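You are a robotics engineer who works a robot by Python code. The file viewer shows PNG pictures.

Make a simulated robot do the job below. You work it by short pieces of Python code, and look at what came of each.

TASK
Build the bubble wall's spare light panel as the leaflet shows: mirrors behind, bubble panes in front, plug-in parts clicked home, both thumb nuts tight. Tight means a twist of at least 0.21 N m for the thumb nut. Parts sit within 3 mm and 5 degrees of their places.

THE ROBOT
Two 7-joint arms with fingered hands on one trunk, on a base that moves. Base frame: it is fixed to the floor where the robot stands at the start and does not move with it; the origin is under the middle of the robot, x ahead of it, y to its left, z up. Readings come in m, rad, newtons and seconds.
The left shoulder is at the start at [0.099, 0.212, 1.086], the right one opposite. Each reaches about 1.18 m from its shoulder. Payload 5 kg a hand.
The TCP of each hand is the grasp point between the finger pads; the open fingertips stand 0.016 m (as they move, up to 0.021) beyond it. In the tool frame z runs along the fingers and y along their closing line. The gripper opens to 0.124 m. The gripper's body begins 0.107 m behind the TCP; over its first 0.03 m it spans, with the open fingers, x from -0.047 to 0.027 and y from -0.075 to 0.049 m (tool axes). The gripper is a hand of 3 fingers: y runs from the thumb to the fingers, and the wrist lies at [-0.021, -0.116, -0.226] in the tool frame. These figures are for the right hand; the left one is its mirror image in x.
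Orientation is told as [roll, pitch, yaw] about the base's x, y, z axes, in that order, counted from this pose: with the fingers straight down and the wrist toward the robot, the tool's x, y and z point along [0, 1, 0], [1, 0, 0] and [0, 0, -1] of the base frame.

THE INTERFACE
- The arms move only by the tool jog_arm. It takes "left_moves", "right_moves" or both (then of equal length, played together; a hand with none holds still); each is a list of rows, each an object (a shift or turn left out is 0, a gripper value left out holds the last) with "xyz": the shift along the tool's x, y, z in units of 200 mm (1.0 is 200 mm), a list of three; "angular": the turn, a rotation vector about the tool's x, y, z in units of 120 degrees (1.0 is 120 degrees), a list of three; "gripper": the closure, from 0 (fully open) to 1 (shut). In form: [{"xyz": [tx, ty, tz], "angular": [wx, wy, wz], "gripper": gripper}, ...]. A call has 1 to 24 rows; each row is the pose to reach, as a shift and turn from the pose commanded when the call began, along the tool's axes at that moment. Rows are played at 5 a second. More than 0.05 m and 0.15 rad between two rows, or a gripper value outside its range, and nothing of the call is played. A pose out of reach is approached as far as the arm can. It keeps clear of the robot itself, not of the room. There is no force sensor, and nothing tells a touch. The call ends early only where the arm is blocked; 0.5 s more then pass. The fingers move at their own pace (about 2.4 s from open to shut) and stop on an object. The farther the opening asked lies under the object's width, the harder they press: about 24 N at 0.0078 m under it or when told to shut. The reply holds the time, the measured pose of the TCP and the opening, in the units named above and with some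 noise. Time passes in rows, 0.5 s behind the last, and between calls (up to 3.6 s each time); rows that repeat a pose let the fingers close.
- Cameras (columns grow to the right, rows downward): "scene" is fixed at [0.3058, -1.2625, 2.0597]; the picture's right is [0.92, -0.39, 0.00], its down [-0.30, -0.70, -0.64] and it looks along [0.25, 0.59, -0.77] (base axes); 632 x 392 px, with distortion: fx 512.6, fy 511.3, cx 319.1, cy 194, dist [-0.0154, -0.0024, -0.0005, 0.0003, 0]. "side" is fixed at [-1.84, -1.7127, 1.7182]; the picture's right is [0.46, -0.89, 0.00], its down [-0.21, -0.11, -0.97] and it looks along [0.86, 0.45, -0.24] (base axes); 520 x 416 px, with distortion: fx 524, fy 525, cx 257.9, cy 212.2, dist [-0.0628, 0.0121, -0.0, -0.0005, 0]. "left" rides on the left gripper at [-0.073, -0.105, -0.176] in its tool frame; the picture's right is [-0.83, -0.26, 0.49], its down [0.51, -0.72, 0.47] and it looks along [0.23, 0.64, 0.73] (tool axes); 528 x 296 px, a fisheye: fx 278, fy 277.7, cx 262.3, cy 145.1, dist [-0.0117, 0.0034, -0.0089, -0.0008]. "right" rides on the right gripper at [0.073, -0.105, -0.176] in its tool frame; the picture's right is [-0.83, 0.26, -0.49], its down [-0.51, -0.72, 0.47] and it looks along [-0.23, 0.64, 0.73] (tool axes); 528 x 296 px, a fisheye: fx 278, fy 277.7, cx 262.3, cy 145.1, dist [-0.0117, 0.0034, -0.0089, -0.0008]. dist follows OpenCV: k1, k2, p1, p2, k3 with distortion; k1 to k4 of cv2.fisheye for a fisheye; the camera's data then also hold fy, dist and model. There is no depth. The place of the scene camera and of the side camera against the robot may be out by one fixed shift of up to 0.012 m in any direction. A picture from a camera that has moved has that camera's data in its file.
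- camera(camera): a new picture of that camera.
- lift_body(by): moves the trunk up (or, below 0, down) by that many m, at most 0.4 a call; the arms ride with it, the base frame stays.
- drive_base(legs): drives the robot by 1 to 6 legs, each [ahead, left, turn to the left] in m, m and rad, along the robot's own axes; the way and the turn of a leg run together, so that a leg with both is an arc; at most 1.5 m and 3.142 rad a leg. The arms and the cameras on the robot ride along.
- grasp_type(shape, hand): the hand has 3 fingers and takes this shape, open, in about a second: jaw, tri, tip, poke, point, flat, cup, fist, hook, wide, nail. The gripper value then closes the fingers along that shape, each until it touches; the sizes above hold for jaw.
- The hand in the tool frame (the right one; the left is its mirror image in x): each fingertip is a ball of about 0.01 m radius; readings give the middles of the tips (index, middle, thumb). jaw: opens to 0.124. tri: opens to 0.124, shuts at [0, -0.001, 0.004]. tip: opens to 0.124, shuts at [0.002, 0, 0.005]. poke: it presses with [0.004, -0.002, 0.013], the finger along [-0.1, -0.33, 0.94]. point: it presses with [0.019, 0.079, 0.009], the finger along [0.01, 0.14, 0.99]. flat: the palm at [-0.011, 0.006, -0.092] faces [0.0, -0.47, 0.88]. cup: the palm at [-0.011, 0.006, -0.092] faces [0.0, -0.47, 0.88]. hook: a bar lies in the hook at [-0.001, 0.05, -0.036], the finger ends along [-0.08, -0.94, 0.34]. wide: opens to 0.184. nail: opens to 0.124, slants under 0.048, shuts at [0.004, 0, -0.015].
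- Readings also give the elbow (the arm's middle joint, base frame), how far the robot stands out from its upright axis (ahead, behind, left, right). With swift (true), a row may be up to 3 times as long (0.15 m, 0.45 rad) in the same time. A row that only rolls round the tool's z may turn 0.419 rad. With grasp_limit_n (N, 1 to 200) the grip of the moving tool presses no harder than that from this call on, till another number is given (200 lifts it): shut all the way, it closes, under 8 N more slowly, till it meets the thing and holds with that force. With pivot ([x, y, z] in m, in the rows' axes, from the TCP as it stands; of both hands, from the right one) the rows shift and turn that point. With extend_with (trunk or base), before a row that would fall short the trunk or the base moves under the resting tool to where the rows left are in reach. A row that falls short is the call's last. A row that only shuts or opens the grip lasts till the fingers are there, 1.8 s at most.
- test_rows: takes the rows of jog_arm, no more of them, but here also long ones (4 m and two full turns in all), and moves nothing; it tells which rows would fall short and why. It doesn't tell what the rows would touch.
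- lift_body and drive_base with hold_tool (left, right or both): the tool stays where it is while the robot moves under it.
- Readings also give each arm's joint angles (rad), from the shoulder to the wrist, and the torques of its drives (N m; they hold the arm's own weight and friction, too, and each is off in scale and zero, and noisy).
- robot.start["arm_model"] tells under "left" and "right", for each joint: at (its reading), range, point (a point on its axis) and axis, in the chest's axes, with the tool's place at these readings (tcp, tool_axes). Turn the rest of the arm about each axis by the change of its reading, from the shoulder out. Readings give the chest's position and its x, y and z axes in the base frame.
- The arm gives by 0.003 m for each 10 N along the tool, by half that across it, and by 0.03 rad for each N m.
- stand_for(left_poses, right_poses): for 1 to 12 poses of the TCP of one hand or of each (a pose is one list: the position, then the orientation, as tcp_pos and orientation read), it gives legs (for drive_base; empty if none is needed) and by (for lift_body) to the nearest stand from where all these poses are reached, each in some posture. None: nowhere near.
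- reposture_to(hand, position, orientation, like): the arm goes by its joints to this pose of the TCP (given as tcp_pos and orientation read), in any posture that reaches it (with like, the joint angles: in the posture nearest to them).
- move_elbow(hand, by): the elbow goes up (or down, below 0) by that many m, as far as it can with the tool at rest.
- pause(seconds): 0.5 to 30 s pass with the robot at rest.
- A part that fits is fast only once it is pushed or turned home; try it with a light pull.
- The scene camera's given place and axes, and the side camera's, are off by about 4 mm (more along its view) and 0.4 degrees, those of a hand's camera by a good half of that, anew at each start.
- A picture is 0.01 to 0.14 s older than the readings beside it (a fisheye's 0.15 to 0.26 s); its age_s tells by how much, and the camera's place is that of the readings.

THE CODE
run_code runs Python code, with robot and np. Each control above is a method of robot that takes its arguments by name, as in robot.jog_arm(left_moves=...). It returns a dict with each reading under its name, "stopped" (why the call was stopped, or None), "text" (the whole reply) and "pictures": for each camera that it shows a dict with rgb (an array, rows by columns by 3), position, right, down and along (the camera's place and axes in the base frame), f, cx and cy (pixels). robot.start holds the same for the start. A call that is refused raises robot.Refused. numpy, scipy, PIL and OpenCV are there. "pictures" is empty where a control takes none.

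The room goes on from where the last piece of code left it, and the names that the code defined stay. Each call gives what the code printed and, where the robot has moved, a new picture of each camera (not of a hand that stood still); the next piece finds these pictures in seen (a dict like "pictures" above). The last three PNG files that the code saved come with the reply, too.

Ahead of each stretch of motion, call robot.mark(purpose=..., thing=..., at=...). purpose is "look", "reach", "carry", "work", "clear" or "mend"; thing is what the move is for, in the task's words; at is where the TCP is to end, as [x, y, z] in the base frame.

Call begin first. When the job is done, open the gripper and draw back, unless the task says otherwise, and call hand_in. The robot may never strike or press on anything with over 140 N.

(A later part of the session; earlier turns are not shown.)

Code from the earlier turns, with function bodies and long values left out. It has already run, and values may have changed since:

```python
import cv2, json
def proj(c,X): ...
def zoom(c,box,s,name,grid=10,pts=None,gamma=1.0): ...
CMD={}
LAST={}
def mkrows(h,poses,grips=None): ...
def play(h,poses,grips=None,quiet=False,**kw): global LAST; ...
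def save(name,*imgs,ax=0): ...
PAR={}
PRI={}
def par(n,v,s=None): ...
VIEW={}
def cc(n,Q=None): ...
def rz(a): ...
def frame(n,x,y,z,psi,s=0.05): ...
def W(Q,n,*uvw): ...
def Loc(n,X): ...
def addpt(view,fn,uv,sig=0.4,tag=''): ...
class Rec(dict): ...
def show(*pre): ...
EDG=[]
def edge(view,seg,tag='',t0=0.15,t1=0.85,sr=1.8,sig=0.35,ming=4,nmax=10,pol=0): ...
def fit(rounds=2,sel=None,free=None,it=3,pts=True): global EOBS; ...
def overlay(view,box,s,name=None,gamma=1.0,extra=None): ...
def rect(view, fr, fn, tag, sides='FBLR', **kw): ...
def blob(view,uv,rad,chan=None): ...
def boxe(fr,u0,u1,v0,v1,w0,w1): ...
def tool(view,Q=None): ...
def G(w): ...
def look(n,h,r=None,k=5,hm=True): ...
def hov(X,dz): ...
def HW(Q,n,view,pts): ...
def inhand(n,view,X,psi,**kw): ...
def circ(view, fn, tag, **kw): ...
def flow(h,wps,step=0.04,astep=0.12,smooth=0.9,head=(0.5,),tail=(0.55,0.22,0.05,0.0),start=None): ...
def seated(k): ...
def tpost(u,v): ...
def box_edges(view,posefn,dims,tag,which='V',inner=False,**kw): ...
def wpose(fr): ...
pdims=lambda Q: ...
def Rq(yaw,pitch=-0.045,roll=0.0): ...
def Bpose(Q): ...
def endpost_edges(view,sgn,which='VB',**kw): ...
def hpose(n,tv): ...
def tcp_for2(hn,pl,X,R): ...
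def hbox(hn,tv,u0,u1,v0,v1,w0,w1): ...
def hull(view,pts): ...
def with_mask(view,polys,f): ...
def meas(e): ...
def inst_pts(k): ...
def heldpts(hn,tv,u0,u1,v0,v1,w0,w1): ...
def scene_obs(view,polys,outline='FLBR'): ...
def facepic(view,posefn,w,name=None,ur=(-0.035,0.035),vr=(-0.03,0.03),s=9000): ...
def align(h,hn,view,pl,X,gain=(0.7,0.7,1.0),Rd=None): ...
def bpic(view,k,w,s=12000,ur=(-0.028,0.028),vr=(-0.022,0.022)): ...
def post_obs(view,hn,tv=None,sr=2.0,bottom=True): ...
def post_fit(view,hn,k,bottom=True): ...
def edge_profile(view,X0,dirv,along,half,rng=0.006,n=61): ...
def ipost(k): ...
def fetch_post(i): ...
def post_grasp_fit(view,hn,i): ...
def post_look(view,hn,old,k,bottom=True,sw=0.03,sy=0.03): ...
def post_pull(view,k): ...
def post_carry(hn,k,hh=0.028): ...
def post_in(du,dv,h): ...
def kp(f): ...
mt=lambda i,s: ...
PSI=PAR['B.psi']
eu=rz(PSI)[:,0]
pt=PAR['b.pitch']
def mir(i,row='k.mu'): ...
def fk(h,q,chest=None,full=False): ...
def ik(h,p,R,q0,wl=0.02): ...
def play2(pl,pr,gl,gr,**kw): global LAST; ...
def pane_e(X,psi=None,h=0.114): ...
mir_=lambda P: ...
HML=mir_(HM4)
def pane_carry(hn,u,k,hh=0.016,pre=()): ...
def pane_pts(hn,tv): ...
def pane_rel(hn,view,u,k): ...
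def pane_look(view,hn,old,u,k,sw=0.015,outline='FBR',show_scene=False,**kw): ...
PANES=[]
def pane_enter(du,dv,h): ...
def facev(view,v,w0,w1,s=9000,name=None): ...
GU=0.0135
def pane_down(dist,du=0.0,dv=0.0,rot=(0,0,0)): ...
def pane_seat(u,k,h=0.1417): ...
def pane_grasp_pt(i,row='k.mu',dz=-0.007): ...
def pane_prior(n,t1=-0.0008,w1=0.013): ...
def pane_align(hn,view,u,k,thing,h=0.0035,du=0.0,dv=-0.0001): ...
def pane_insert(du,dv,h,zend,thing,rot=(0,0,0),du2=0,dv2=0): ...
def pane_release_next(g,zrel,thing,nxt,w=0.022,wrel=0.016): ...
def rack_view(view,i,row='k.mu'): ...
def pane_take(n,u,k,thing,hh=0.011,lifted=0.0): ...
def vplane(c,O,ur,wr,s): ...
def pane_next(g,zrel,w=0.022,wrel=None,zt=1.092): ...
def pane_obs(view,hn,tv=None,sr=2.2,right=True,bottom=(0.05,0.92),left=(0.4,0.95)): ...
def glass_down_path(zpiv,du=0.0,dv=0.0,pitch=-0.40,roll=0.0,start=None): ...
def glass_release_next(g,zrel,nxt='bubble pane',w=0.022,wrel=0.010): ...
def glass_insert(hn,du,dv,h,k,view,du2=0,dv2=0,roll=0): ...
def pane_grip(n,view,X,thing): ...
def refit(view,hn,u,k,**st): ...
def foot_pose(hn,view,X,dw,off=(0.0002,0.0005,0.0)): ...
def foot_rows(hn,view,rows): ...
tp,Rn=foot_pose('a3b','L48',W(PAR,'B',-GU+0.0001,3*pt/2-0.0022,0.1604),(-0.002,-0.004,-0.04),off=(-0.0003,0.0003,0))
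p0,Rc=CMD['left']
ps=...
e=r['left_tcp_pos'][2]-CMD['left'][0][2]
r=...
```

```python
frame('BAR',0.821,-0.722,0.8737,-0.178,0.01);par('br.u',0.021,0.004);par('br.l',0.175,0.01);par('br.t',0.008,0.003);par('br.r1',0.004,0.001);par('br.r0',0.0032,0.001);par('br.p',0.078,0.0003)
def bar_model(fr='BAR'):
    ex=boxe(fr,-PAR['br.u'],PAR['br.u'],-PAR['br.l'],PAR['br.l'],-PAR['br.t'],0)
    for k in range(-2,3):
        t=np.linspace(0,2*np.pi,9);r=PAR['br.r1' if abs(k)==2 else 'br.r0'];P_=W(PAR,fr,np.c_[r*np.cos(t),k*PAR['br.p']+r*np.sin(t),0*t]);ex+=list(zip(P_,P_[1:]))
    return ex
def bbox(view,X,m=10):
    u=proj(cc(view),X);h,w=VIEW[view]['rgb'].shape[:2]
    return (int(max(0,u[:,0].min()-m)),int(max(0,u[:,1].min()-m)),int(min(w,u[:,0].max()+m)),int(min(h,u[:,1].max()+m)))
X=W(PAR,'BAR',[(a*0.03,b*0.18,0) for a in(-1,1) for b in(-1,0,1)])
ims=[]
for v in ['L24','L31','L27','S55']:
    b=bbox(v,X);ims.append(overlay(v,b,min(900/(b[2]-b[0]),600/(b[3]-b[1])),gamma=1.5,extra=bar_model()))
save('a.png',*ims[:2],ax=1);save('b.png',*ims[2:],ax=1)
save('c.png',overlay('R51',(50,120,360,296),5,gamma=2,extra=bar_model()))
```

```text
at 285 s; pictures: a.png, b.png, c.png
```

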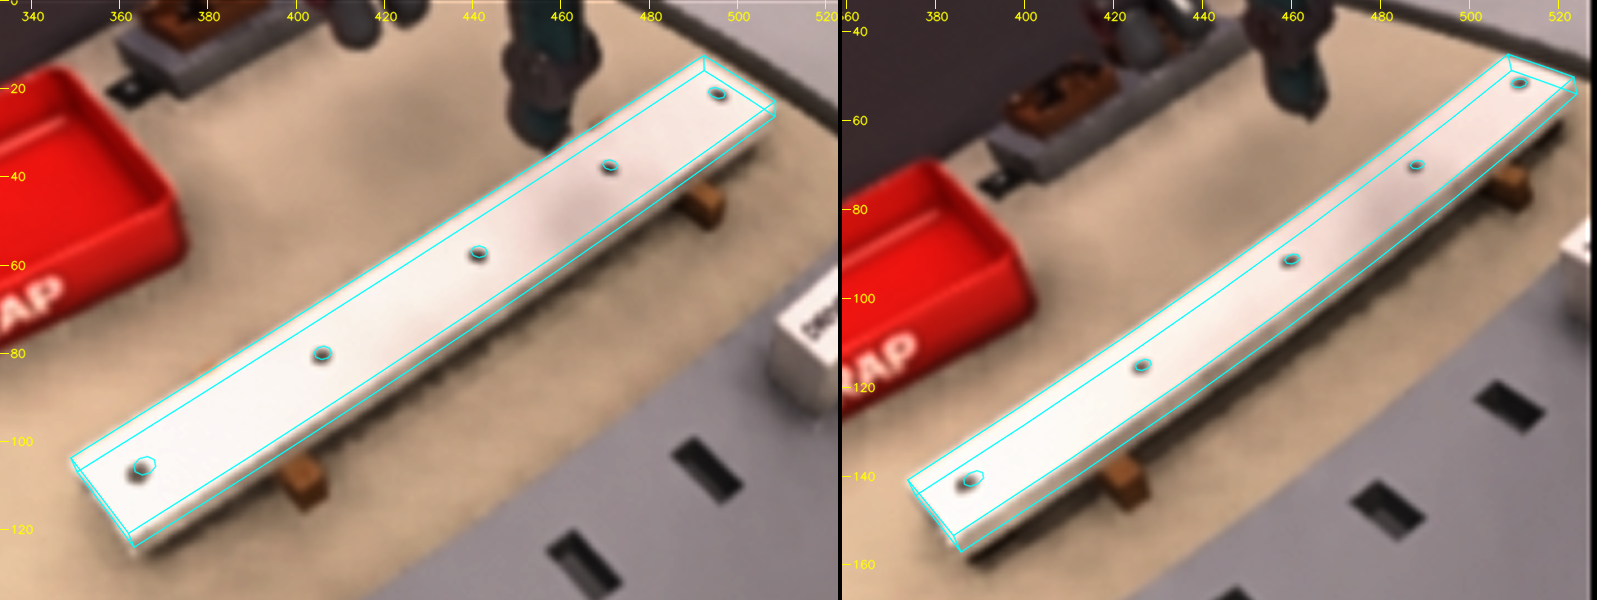

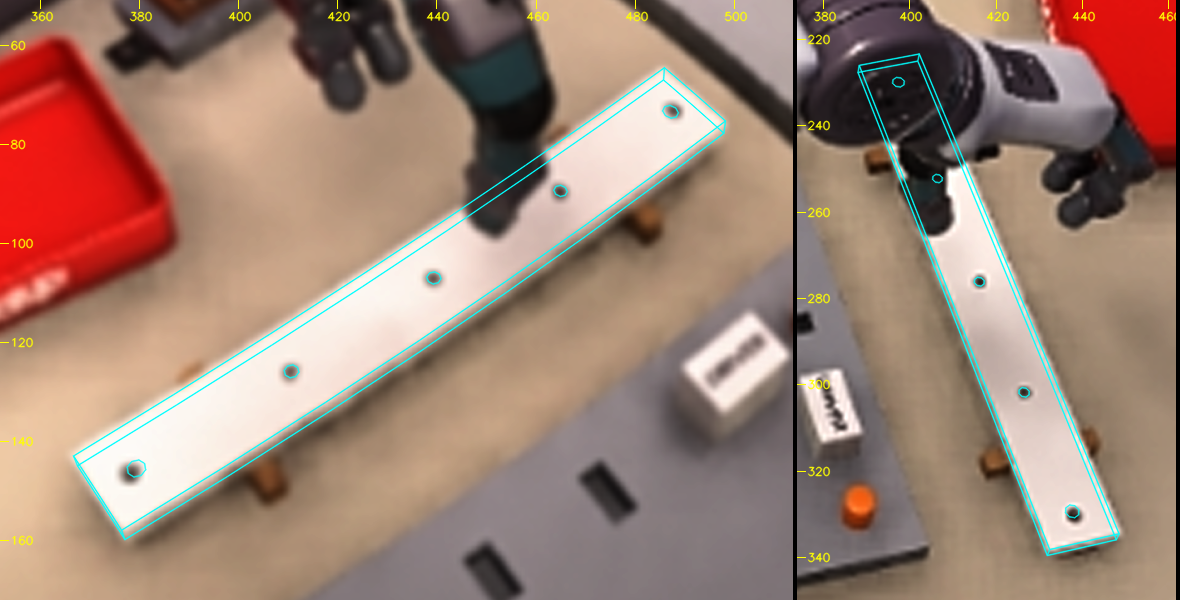

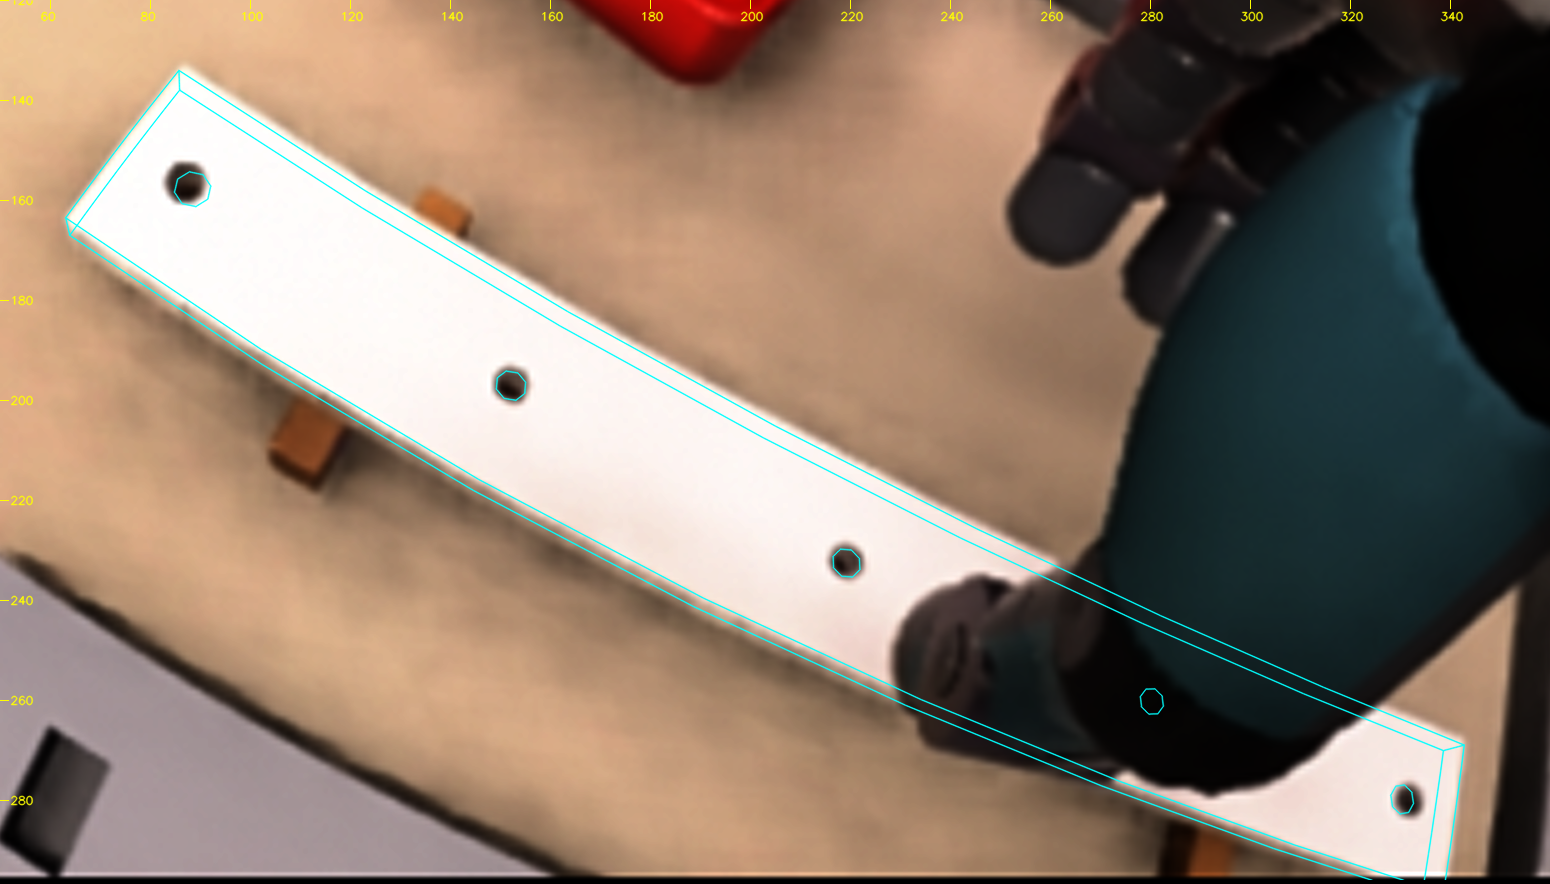

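```python
par('br.e',0.158,0.003)
hv=lambda Q,k:(Q['br.e']*np.sign(k) if abs(k)==2 else k*Q['br.p'])
def bar_model(fr='BAR',f=None):
    f=f or (lambda P_:W(PAR,fr,P_))
    a,l,t=PAR['br.u'],PAR['br.l'],PAR['br.t']
    C=f([(-a,-l,0),(-a,l,0),(a,l,0),(a,-l,0),(-a,-l,-t),(-a,l,-t)]);ex=[(C[i],C[(i+1)%4]) for i in range(4)]+[(C[4],C[5])]
    for k in range(-2,3):
        t=np.linspace(0,2*np.pi,9);r=PAR['br.r1' if abs(k)==2 else 'br.r0'];P_=f(np.c_[r*np.cos(t),hv(PAR,k)+r*np.sin(t),0*t]);ex+=list(zip(P_,P_[1:]))
    return ex
dark=lambda im:255-im.mean(2)
def hole_obs(view,fn,ks,rad=None,sig=0.25,minc=40):
    for k in ks:
        X=fn(PAR,k);uv=proj(cc(view),X.reshape(1,3))[0];h,w=VIEW[view]['rgb'].shape[:2]
        if not(5<uv[0]<w-5 and 5<uv[1]<h-5): continue
        sc=278/np.linalg.norm(X-cc(view)['position'])*(1.85 if VIEW[view]['g']=='scene' else 1)
        b,c_=blob(view,uv,rad or max(3,0.0065*sc),dark)
        if c_>minc and np.linalg.norm(b-uv)<4: addpt(view,lambda Q,k=k:fn(Q,k),b,sig,'barhole')
        else: print('skip',view,k,c_,b-uv)
fnB=lambda Q,k:W(Q,'BAR',0,hv(Q,k),0)
BV={'R51':(2,1,0,-2),'L24':range(-2,3),'L31':range(-2,3),'L27':range(-2,3),'L23':(2,1,0,-2),'S55':(0,-1,-2)}
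for v,ks in BV.items(): hole_obs(v,fnB,ks)
for sd,t0,t1 in(('B',0.5,0.98),('B',0.01,0.08),('L',0.15,0.85),('R',0.55,0.9)):
    rect('R51','BAR',lambda Q:(-Q['br.u'],Q['br.u'],-Q['br.l'],Q['br.l'],0),'bar',sd,t0=t0,t1=t1,sr=2.5)
for v in('L24','L31'): rect(v,'BAR',lambda Q:(-Q['br.u'],Q['br.u'],-Q['br.l'],Q['br.l'],0),'bar','B',t0=0.5,t1=0.98)
for v in('L24','L31','L27'): rect(v,'BAR',lambda Q:(-Q['br.u'],Q['br.u'],-Q['br.l'],Q['br.l'],-Q['br.t']),'bar','F',t0=0.1,t1=0.95,sr=2)
rect('R51','BAR',lambda Q:(-Q['br.u'],Q['br.u'],-Q['br.l'],Q['br.l'],-Q['br.t']),'bar','F',t0=0.5,t1=0.98,sr=2)
for k in(2,1,0,-2): circ('R51',lambda Q,k=k:(fnB(Q,k),Q['br.r1' if abs(k)==2 else 'br.r0']),'bar',sr=2)
fit(3,sel=lambda e:e['view'] in BV,free=lambda k:k.split('.')[0] in('BAR','br')+tuple(BV))
show('BAR','br')
save('c.png',overlay('R51',(50,120,360,296),5,gamma=2))
stud=lambda s,r=0.003,v=0.158,h=0.185:[(W(PAR,'B',a*r,s*v+b*r,0.16),W(PAR,'B',a*r,s*v+b*r,h)) for a,b in((1,0),(-1,0),(0,1),(0,-1))]
ims=[]
for v,s in [('L31',-1),('L24',-1),('L45',-1),('L25',1),('L41',1)]:
    b=bbox(v,W(PAR,'B',[(0,s*0.158,0.16),(0,s*0.158,0.19)]),14);ims.append(overlay(v,b,9,gamma=0.8,extra=stud(s)))
save('a.png',*ims,ax=1)
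```

```text
{'L23': (98, 0.2), 'L27': (123, 0.15), 'R51': (87, 0.17), 'L24': (30, 0.11), 'L31': (30, 0.08), 'S55': (6, 0.04)}
BAR.x=821.6(0.3)  BAR.y=-721.6(0.2)  BAR.z=872.3(0.4)  BAR.psi=-178.1(0.8)
br.u=22.6(0.2)  br.l=175.6(0.3)  br.t=-0.2(0.4)  br.r1=4.0(0.2)  br.r0=3.3(0.1)  br.p=78.1(0.1)  br.e=158.7(0.2)
at 285 s; pictures: c.png, a.png
```

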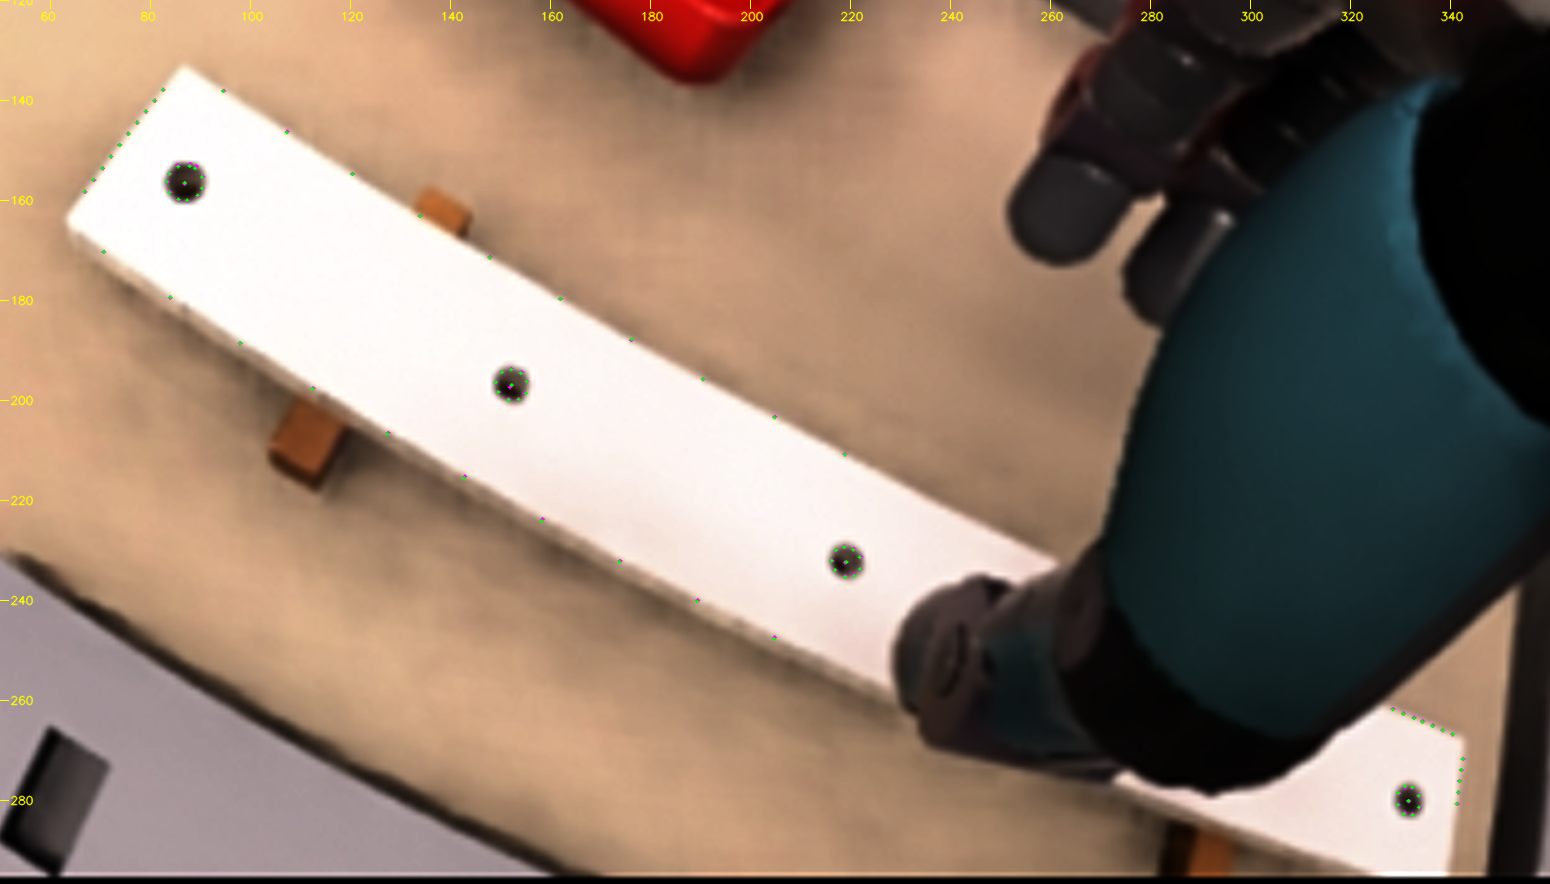

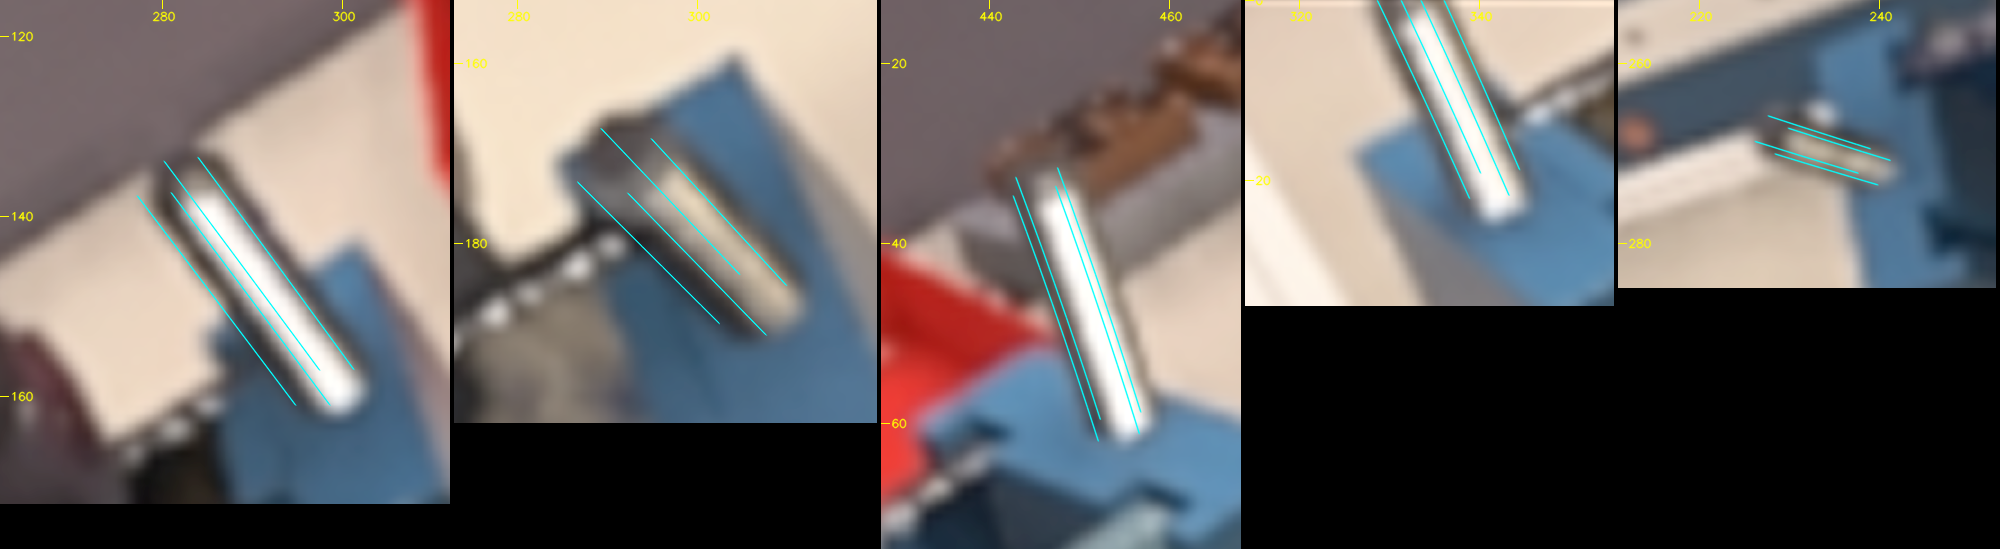

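```python
par('br.t',0.008,0.0005)
EDG[:]=[e for e in EDG if not(e['tag']=='bar' and e['view'] in BV and 'br.t' in (lambda q:(e['cur'](q,np.array([0.5])) if 'cur' in e else e['seg'](q),q.used)[1])(Rec(PAR)))]
print(HML)
def simcam(h,p,R):
    c=dict(cc('L50' if h=='left' else 'R51'));p0,R0=tool('L50' if h=='left' else 'R51');D=R@R0.T
    c['position']=p+D@(c['position']-p0)
    for k in('right','down','along'): c[k]=D@c[k]
    return c
def simview(h,p,R,ex,s=1.2):
    c=simcam(h,p,R);o=np.full((296,528,3),60,np.uint8);cv2.fillPoly(o,[np.array(HML if h=='left' else [(524.6-x,y) for x,y in HML],np.int32)],(120,120,160))
    o=cv2.resize(o,None,fx=s,fy=s)
    for A,B_ in ex:
        u=proj(c,np.linspace(A,B_,8))*s
        for a,b in zip(u,u[1:]): cv2.line(o,tuple(int(x) for x in a),tuple(int(x) for x in b),(0,255,255),1,cv2.LINE_AA)
    return o
ex=bar_model(f=lambda P_:W(PAR,'B',np.array(P_,float)+[0,0,0.198]))+stud(1)+stud(-1)+boxe('B',-.075,.045,-.185,.185,-0.02,0)
ims=[]
for (u,v,w,yaw,pit) in [(-0.02,0.25,0.24,0,-0.3),(-0.04,0.24,0.23,-0.3,-0.3),(-0.06,0.22,0.24,-0.3,-0.45),(0.0,0.26,0.22,-0.45,-0.3),(-0.03,0.25,0.2,-0.2,-0.45),(-0.06,0.25,0.26,-0.2,-0.3)]:
    p=W(PAR,'B',u,v,w);R=Rq(yaw,pit);ims.append(simview('left',p,R,ex));print(np.round(Loc('B',simcam('left',p,R)['position']),3))
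save('a.png',np.concatenate(ims[:3],1),np.concatenate(ims[3:],1))
```

```text
[(280.6, 172), (274.6, 160), (262.6, 125), (239.60000000000002, 100), (218.60000000000002, 85), (209.60000000000002, 63), (174.60000000000002, 61), (84.60000000000002, 100), (24.600000000000023, 130), (-3.3999999999999773, 128), (-3.3999999999999773, 296), (99.60000000000002, 296), (149.60000000000002, 215), (204.60000000000002, 272), (229.60000000000002, 272), (292.6, 258), (295.6, 232), (281.6, 218), (252.60000000000002, 218), (249.60000000000002, 192), (269.6, 187)]
[-0.174  0.178  0.378]
[-0.209  0.216  0.368]
[-0.246  0.202  0.353]
[-0.17   0.262  0.358]
[-0.214  0.213  0.313]
[-0.225  0.21   0.398]
at 285 s; pictures: a.png
```

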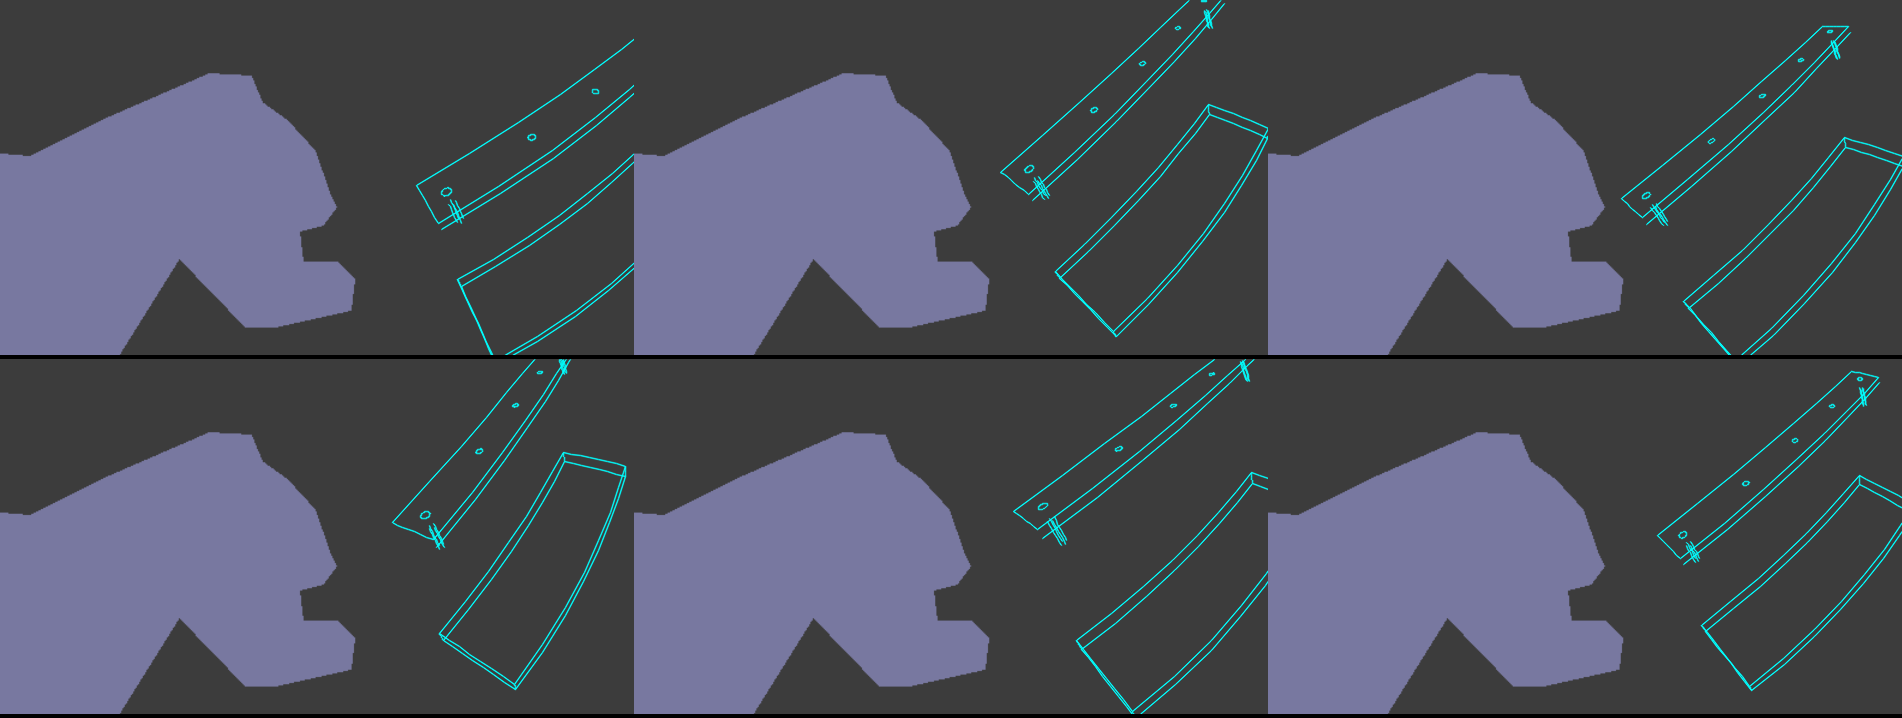

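```python
ims=[]
for (u,v,w,yaw,pit) in [(-0.09,0.31,0.22,-0.45,-0.45),(-0.08,0.29,0.22,-0.35,-0.45),(-0.07,0.28,0.23,-0.4,-0.45)]:
    p=W(PAR,'B',u,v,w);R=Rq(yaw,pit);ims.append(simview('left',p,R,ex));print(np.round(Loc('B',simcam('left',p,R)['position']),3))
    print(robot.test_rows(left_moves=mkrows('left',[(p,R)]))['text'][:100])
g=W(PAR,'BAR',0,0,0);RB=Rq(0,-0.03)
exb=bar_model()
ims2=[simview('right',g,RB,exb),simview('right',W(PAR,'B',0,0,0.198),RB,ex)]
save('a.png',np.concatenate(ims,1),np.concatenate(ims2,1))
print(LAST['right_fingertips'])
```

```text
[-0.277  0.32   0.333]
every row is in reach
left fingertips at the last pose, as now bent (base frame): [[0.699, 0.027, 1.
[-0.267  0.281  0.333]
every row is in reach
left fingertips at the last pose, as now bent (base frame): [[0.707, 0.006, 1.
[-0.257  0.281  0.343]
every row is in reach
left fingertips at the last pose, as now bent (base frame): [[0.714, -0.006, 1
[[0.0078, 0.0394, 0.0043], [-0.0163, 0.039, 0.0057], [0.0, -0.0398, 0.004]]
at 285 s; pictures: scene, side, a.png
```

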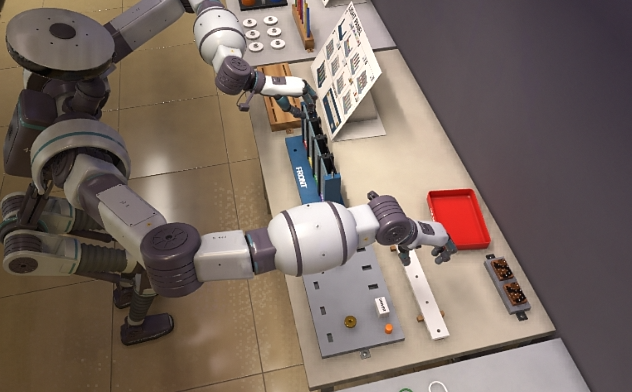

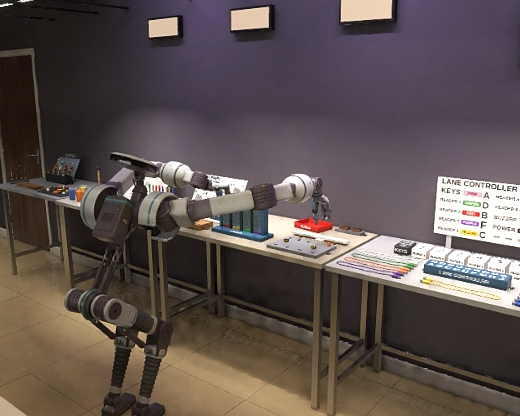

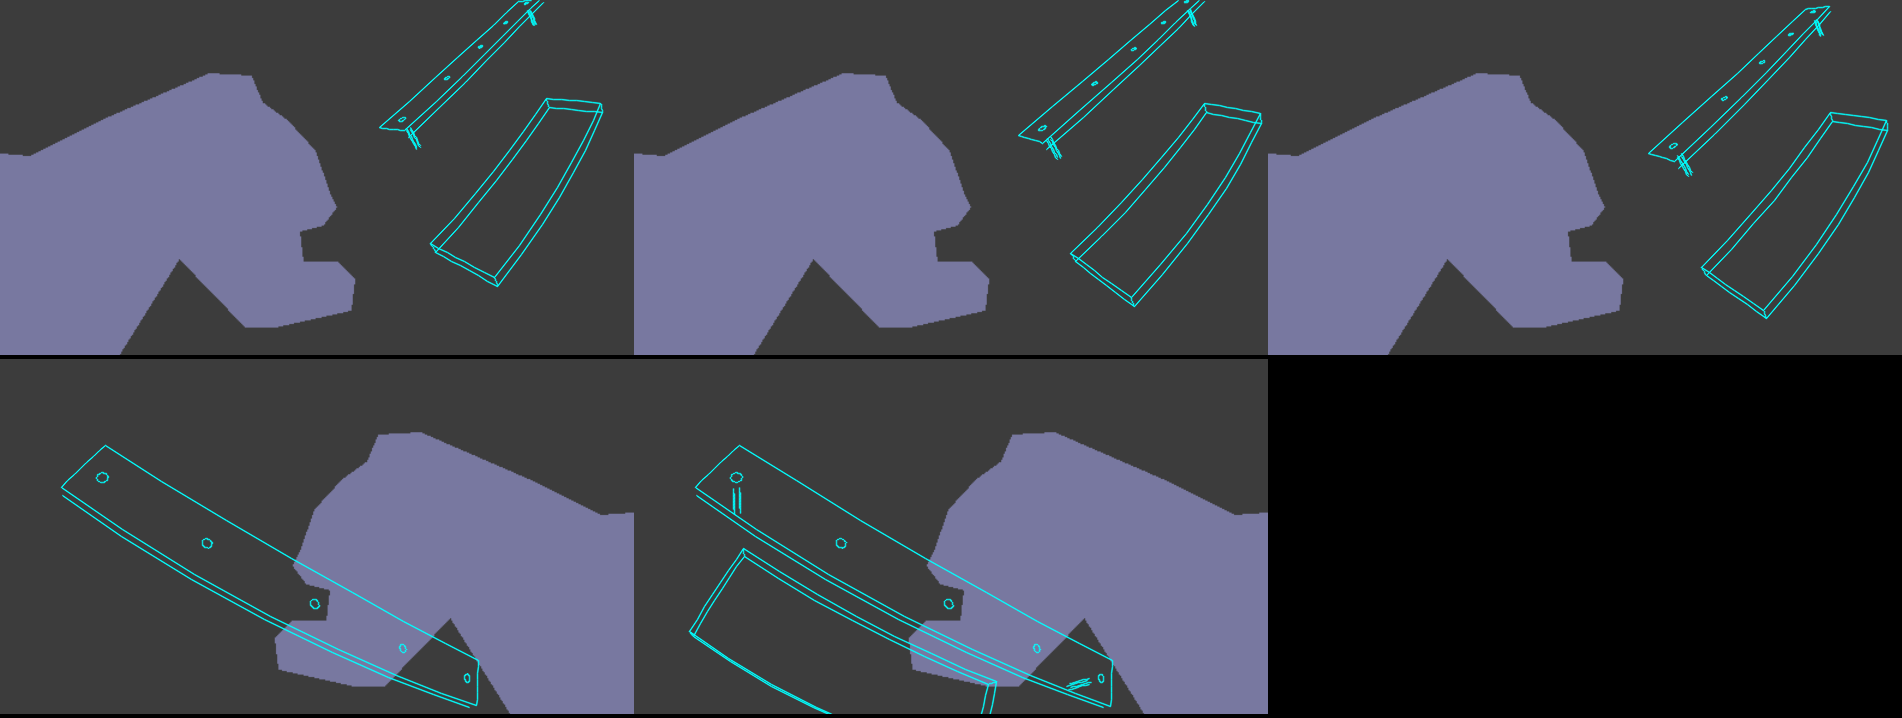

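```python
p0,Rc=CMD['left'];a=p0.copy();a[2]=1.027
robot.mark(purpose='clear',thing='bubble pane',at=[float(x) for x in a])
r=play('left',[(a,Rc)]*2,[None,G(0.010)])
PL=W(PAR,'B',-0.08,0.29,0.245);RPL=Rq(-0.4,-0.47)
pl=flow('left',[(hov(a,0.062)-0.008*eu,Rc),(PL,RPL)],step=0.035,astep=0.1,head=(0.3,0.7),tail=(0.55,0.22,0.05,0),smooth=0.8)
RB=Rq(PAR['BAR.psi']-PSI,-0.015);g=W(PAR,'BAR',0.0003,0.002,-0.0002)
pr=flow('right',[(hov(g,0.03),RB),(hov(g,0.01),RB,0.6),(g,RB,0.35)],step=0.022,head=(0.4,),tail=(0.55,0.22,0.05,0,0))
print(len(pl),len(pr),np.round([Loc('B',p) for p,R in pl],3).tolist())
robot.mark(purpose='reach',thing='top bar',at=[float(x) for x in g])
r=play2(pl,pr,[G(0.010)]*3+[G(0.03)],[G(0.057)])
look('R52','right',hm=False);look('L51','left',hm=False)
save('a.png',overlay('R52',(30,40,450,296),4,gamma=1.5,extra=bar_model()))
print(r['right_fingertips'])
```

```text
left t 286.5 stop None pos [ 0.7335 -0.1649  1.0277] err mm [-1.6  0.4  0.7] rot err [ 0.001 -0.001  0.003] open 0.0091
   q [2.489, 0.333, -1.656, 2.007, 0.745, -1.419, 1.576] tq [38.98, 7.56, 9.24, -10.17, -1.06, 1.04, 0.17]
12 11 [[-0.015, 0.115, 0.163], [-0.018, 0.115, 0.185], [-0.024, 0.123, 0.21], [-0.032, 0.146, 0.221], [-0.042, 0.176, 0.226], [-0.052, 0.206, 0.231], [-0.062, 0.236, 0.236], [-0.072, 0.266, 0.241], [-0.077, 0.282, 0.244], [-0.08, 0.289, 0.245], [-0.08, 0.29, 0.245], [-0.08, 0.29, 0.245]]
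left t 289.0 stop None pos [0.7011 0.0171 1.1178] err mm [-0.1 -1.3 -0.3] rot err [ 0.003 -0.002  0.003] open 0.0305
   q [2.546, 0.899, -1.538, 2.208, 1.045, -0.932, 1.021] tq [29.61, -0.76, 8.14, -9.72, -0.54, 2.05, 0.28]
right t 289.0 stop None pos [ 0.8206 -0.72    0.8723] err mm [-1.6 -0.3  0.2] rot err [ 0.002 -0.004 -0.003] open 0.0581
   q [-0.339, 1.929, 0.705, 1.253, 1.765, -0.705, 0.155] tq [32.39, 14.69, 13.9, -5.86, 0.04, 1.29, -0.09]
[[0.0078, 0.0394, 0.0043], [-0.0163, 0.039, 0.0057], [0.0, -0.0398, 0.004]]
at 289 s; pictures: scene, right, left, side, a.png
```

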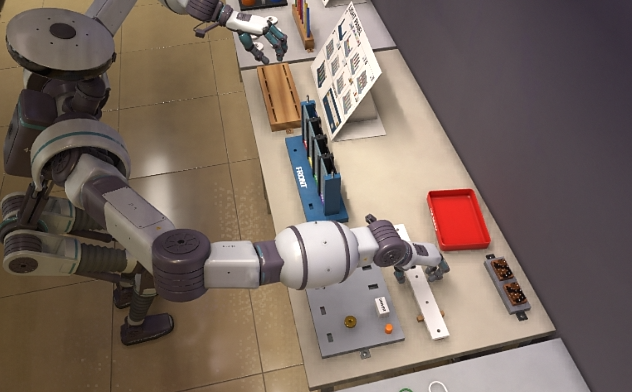

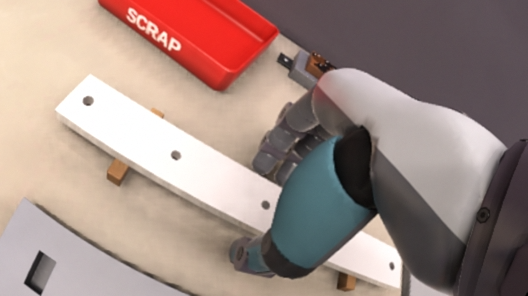

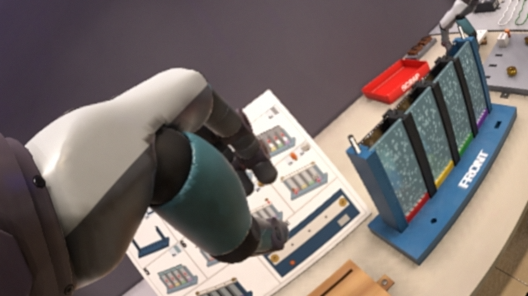

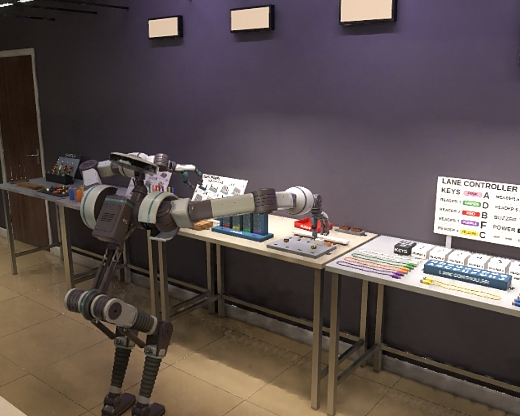

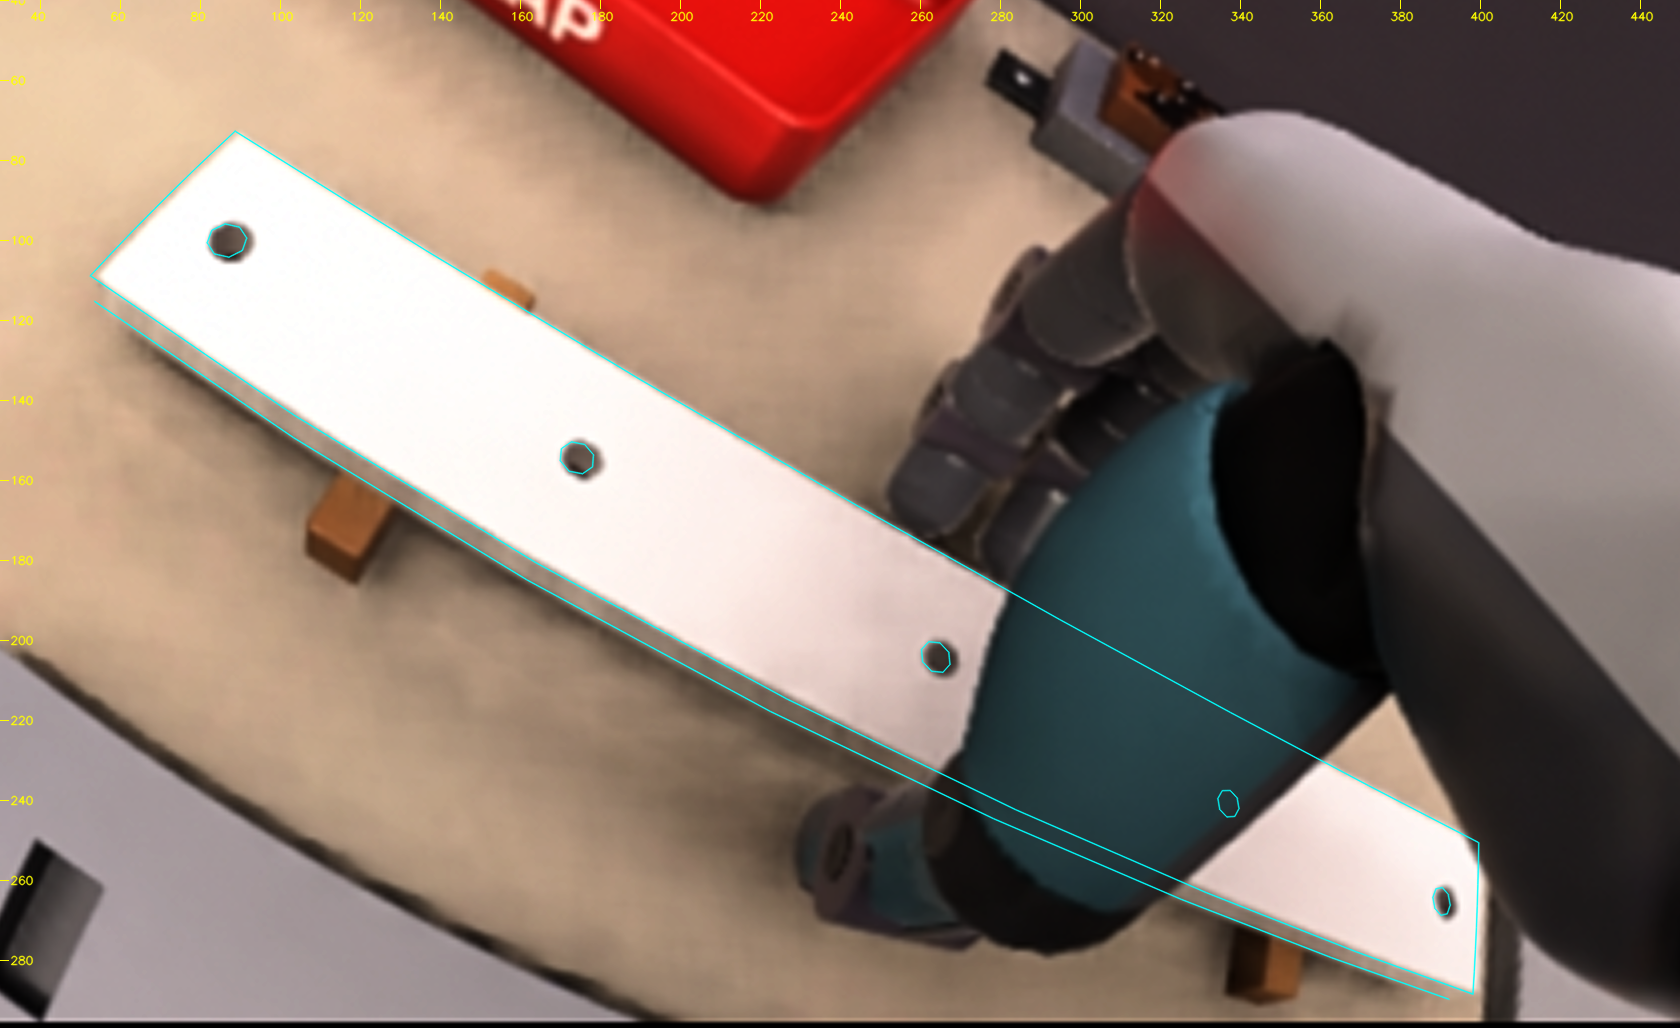

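```python
def bar_obs(view,f,ks=(2,1,0,-2),sr=2.5):
    """f(Q,pts)->world"""
    hole_obs(view,lambda Q,k:f(Q,[(0,hv(Q,k),0)])[0],ks)
    n0=len(EDG)
    sg=lambda pts:(lambda Q:f(Q,[(a*Q['br.u'],b*Q['br.l'],c*Q['br.t']) for a,b,c in pts]))
    edge(view,sg([(1,-1,0),(1,1,0)]),'bar',t0=0.62,t1=0.98,sr=sr,nmax=12)
    edge(view,sg([(1,-1,0),(1,1,0)]),'bar',t0=0.03,t1=0.16,sr=sr,nmax=6)
    edge(view,sg([(-1,-1,0),(-1,1,0)]),'bar',t0=0.54,t1=0.98,sr=sr,nmax=12)
    edge(view,sg([(-1,-1,0),(-1,1,0)]),'bar',t0=0.02,t1=0.24,sr=sr,nmax=8)
    edge(view,sg([(-1,1,0),(1,1,0)]),'bar',t0=0.1,t1=0.9,sr=sr,nmax=6)
    for e in EDG[n0:]: e['polys']=[]
fW=lambda Q,pts:W(Q,'BAR',np.array(pts,float))
bar_obs('R52',fW)
for k in(2,1,0,-2): circ('R52',lambda Q,k=k:(fnB(Q,k),Q['br.r1' if abs(k)==2 else 'br.r0']),'bar',sr=2)
edge('R52',lambda Q:W(Q,'BAR',[(-Q['br.u'],-Q['br.l'],-Q['br.t']),(-Q['br.u'],Q['br.l'],-Q['br.t'])]),'bar',t0=0.56,t1=0.97,sr=1.5)
PRI['br.t']=(0.008,0.002)
fit(3,sel=lambda e:e['view'] in list(BV)+['R52'],free=lambda k:k.split('.')[0] in('BAR','br','R52')+tuple(BV))
show('BAR','br','R52')
p,R=tool('R52');print('bar top centre in tool',np.round(R.T@(W(PAR,'BAR',0,0,0)-p)*1e3,1))
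save('a.png',overlay('R52',(30,40,450,296),4,gamma=1.5))
```

```text
{'L23': (98, 0.2), 'L27': (113, 0.14), 'R51': (78, 0.27), 'L24': (20, 0.11), 'L31': (20, 0.09), 'S55': (6, 0.04), 'R52': (107, 0.2)}
BAR.x=821.5(0.2)  BAR.y=-721.7(0.2)  BAR.z=872.5(0.4)  BAR.psi=-178.0(0.7)
br.u=22.4(0.1)  br.l=175.4(0.3)  br.t=9.0(0.4)  br.r1=4.2(0.1)  br.r0=3.5(0.1)  br.p=78.1(0.1)  br.e=158.7(0.2)
R52.p0=0.3(0.3)  R52.r0=0.8(0.6)  R52.p1=0.8(0.3)  R52.r1=-0.2(0.8)  R52.p2=-0.3(0.3)  R52.r2=0.1(0.6)
bar top centre in tool [-2.3  0.4 -0.5]
at 289 s; pictures: a.png
```

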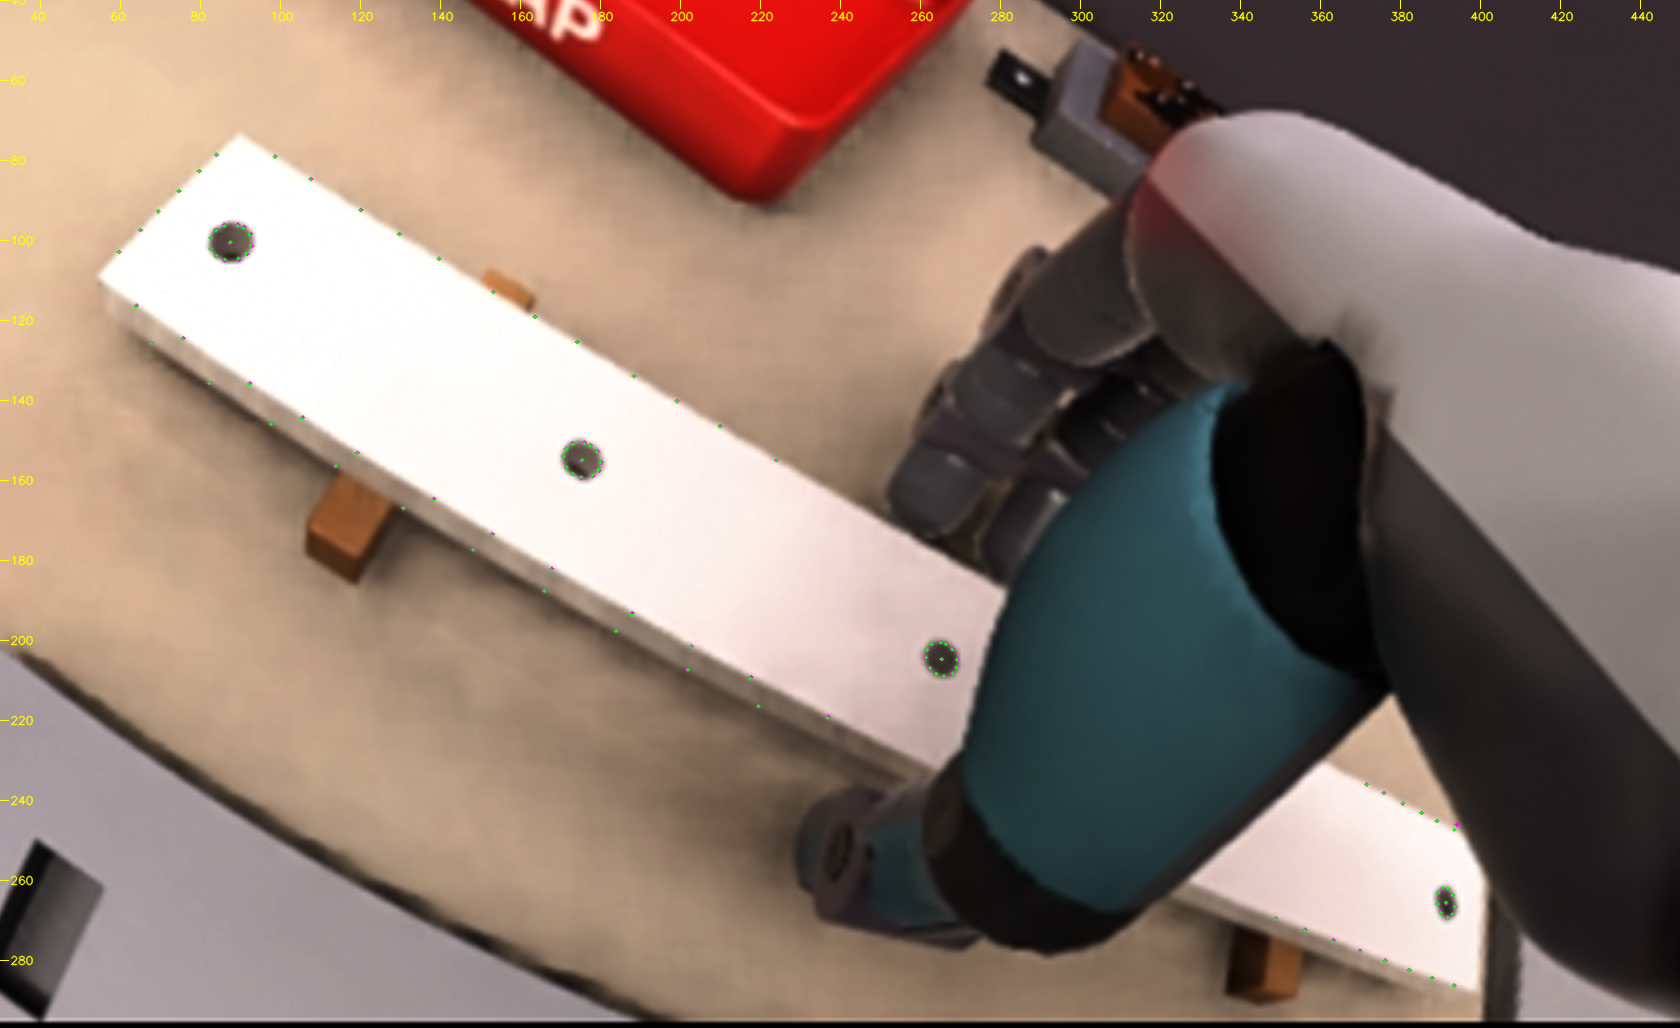

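```python
p0,Rc=CMD['right'];robot.mark(purpose='reach',thing='top bar',at=[float(x) for x in p0])
r=play('right',[(p0+0.0004*eu,Rc)]*3,[G(0.048),1,1],grasp_limit_n=200)
print(r['right_fingertips'])
look('R53','right',hm=False)
inhand('hb','R53',W(PAR,'BAR',0,0,0),PAR['BAR.psi'],st=0.002,sr=0.03)
fH=lambda hn,tv:(lambda Q,pts:HW(Q,hn,tv,pts))
bar_obs('R53',fH('hb','R53'),sr=3);fit(3,sel=lambda e:e['view']=='R53',free=lambda k:k.startswith('hb.'));show('hb')
save('a.png',overlay('R53',(30,40,450,296),4,gamma=1.5))
```

```text
right t 290.9 stop None pos [ 0.8224 -0.7186  0.8723] err mm [-0.2  1.2  0.2] rot err [ 0.002 -0.004 -0.003] open 0.0389
   q [-0.342, 1.93, 0.705, 1.251, 1.765, -0.702, 0.155] tq [31.77, 15.64, 14.63, -5.13, 0.13, 1.35, -0.18]
[[0.0088, 0.028, 0.0054], [-0.0162, 0.0291, 0.0043], [0.0, -0.0301, 0.0026]]
{'R53': (51, 0.3)}
hb.t0=-2.9(0.1)  hb.w0=-1.7(1.7)  hb.t1=-0.2(0.1)  hb.w1=1.2(7.7)  hb.t2=-2.2(0.2)  hb.w2=0.1(1.2)
at 291 s; pictures: scene, right, side, a.png
```

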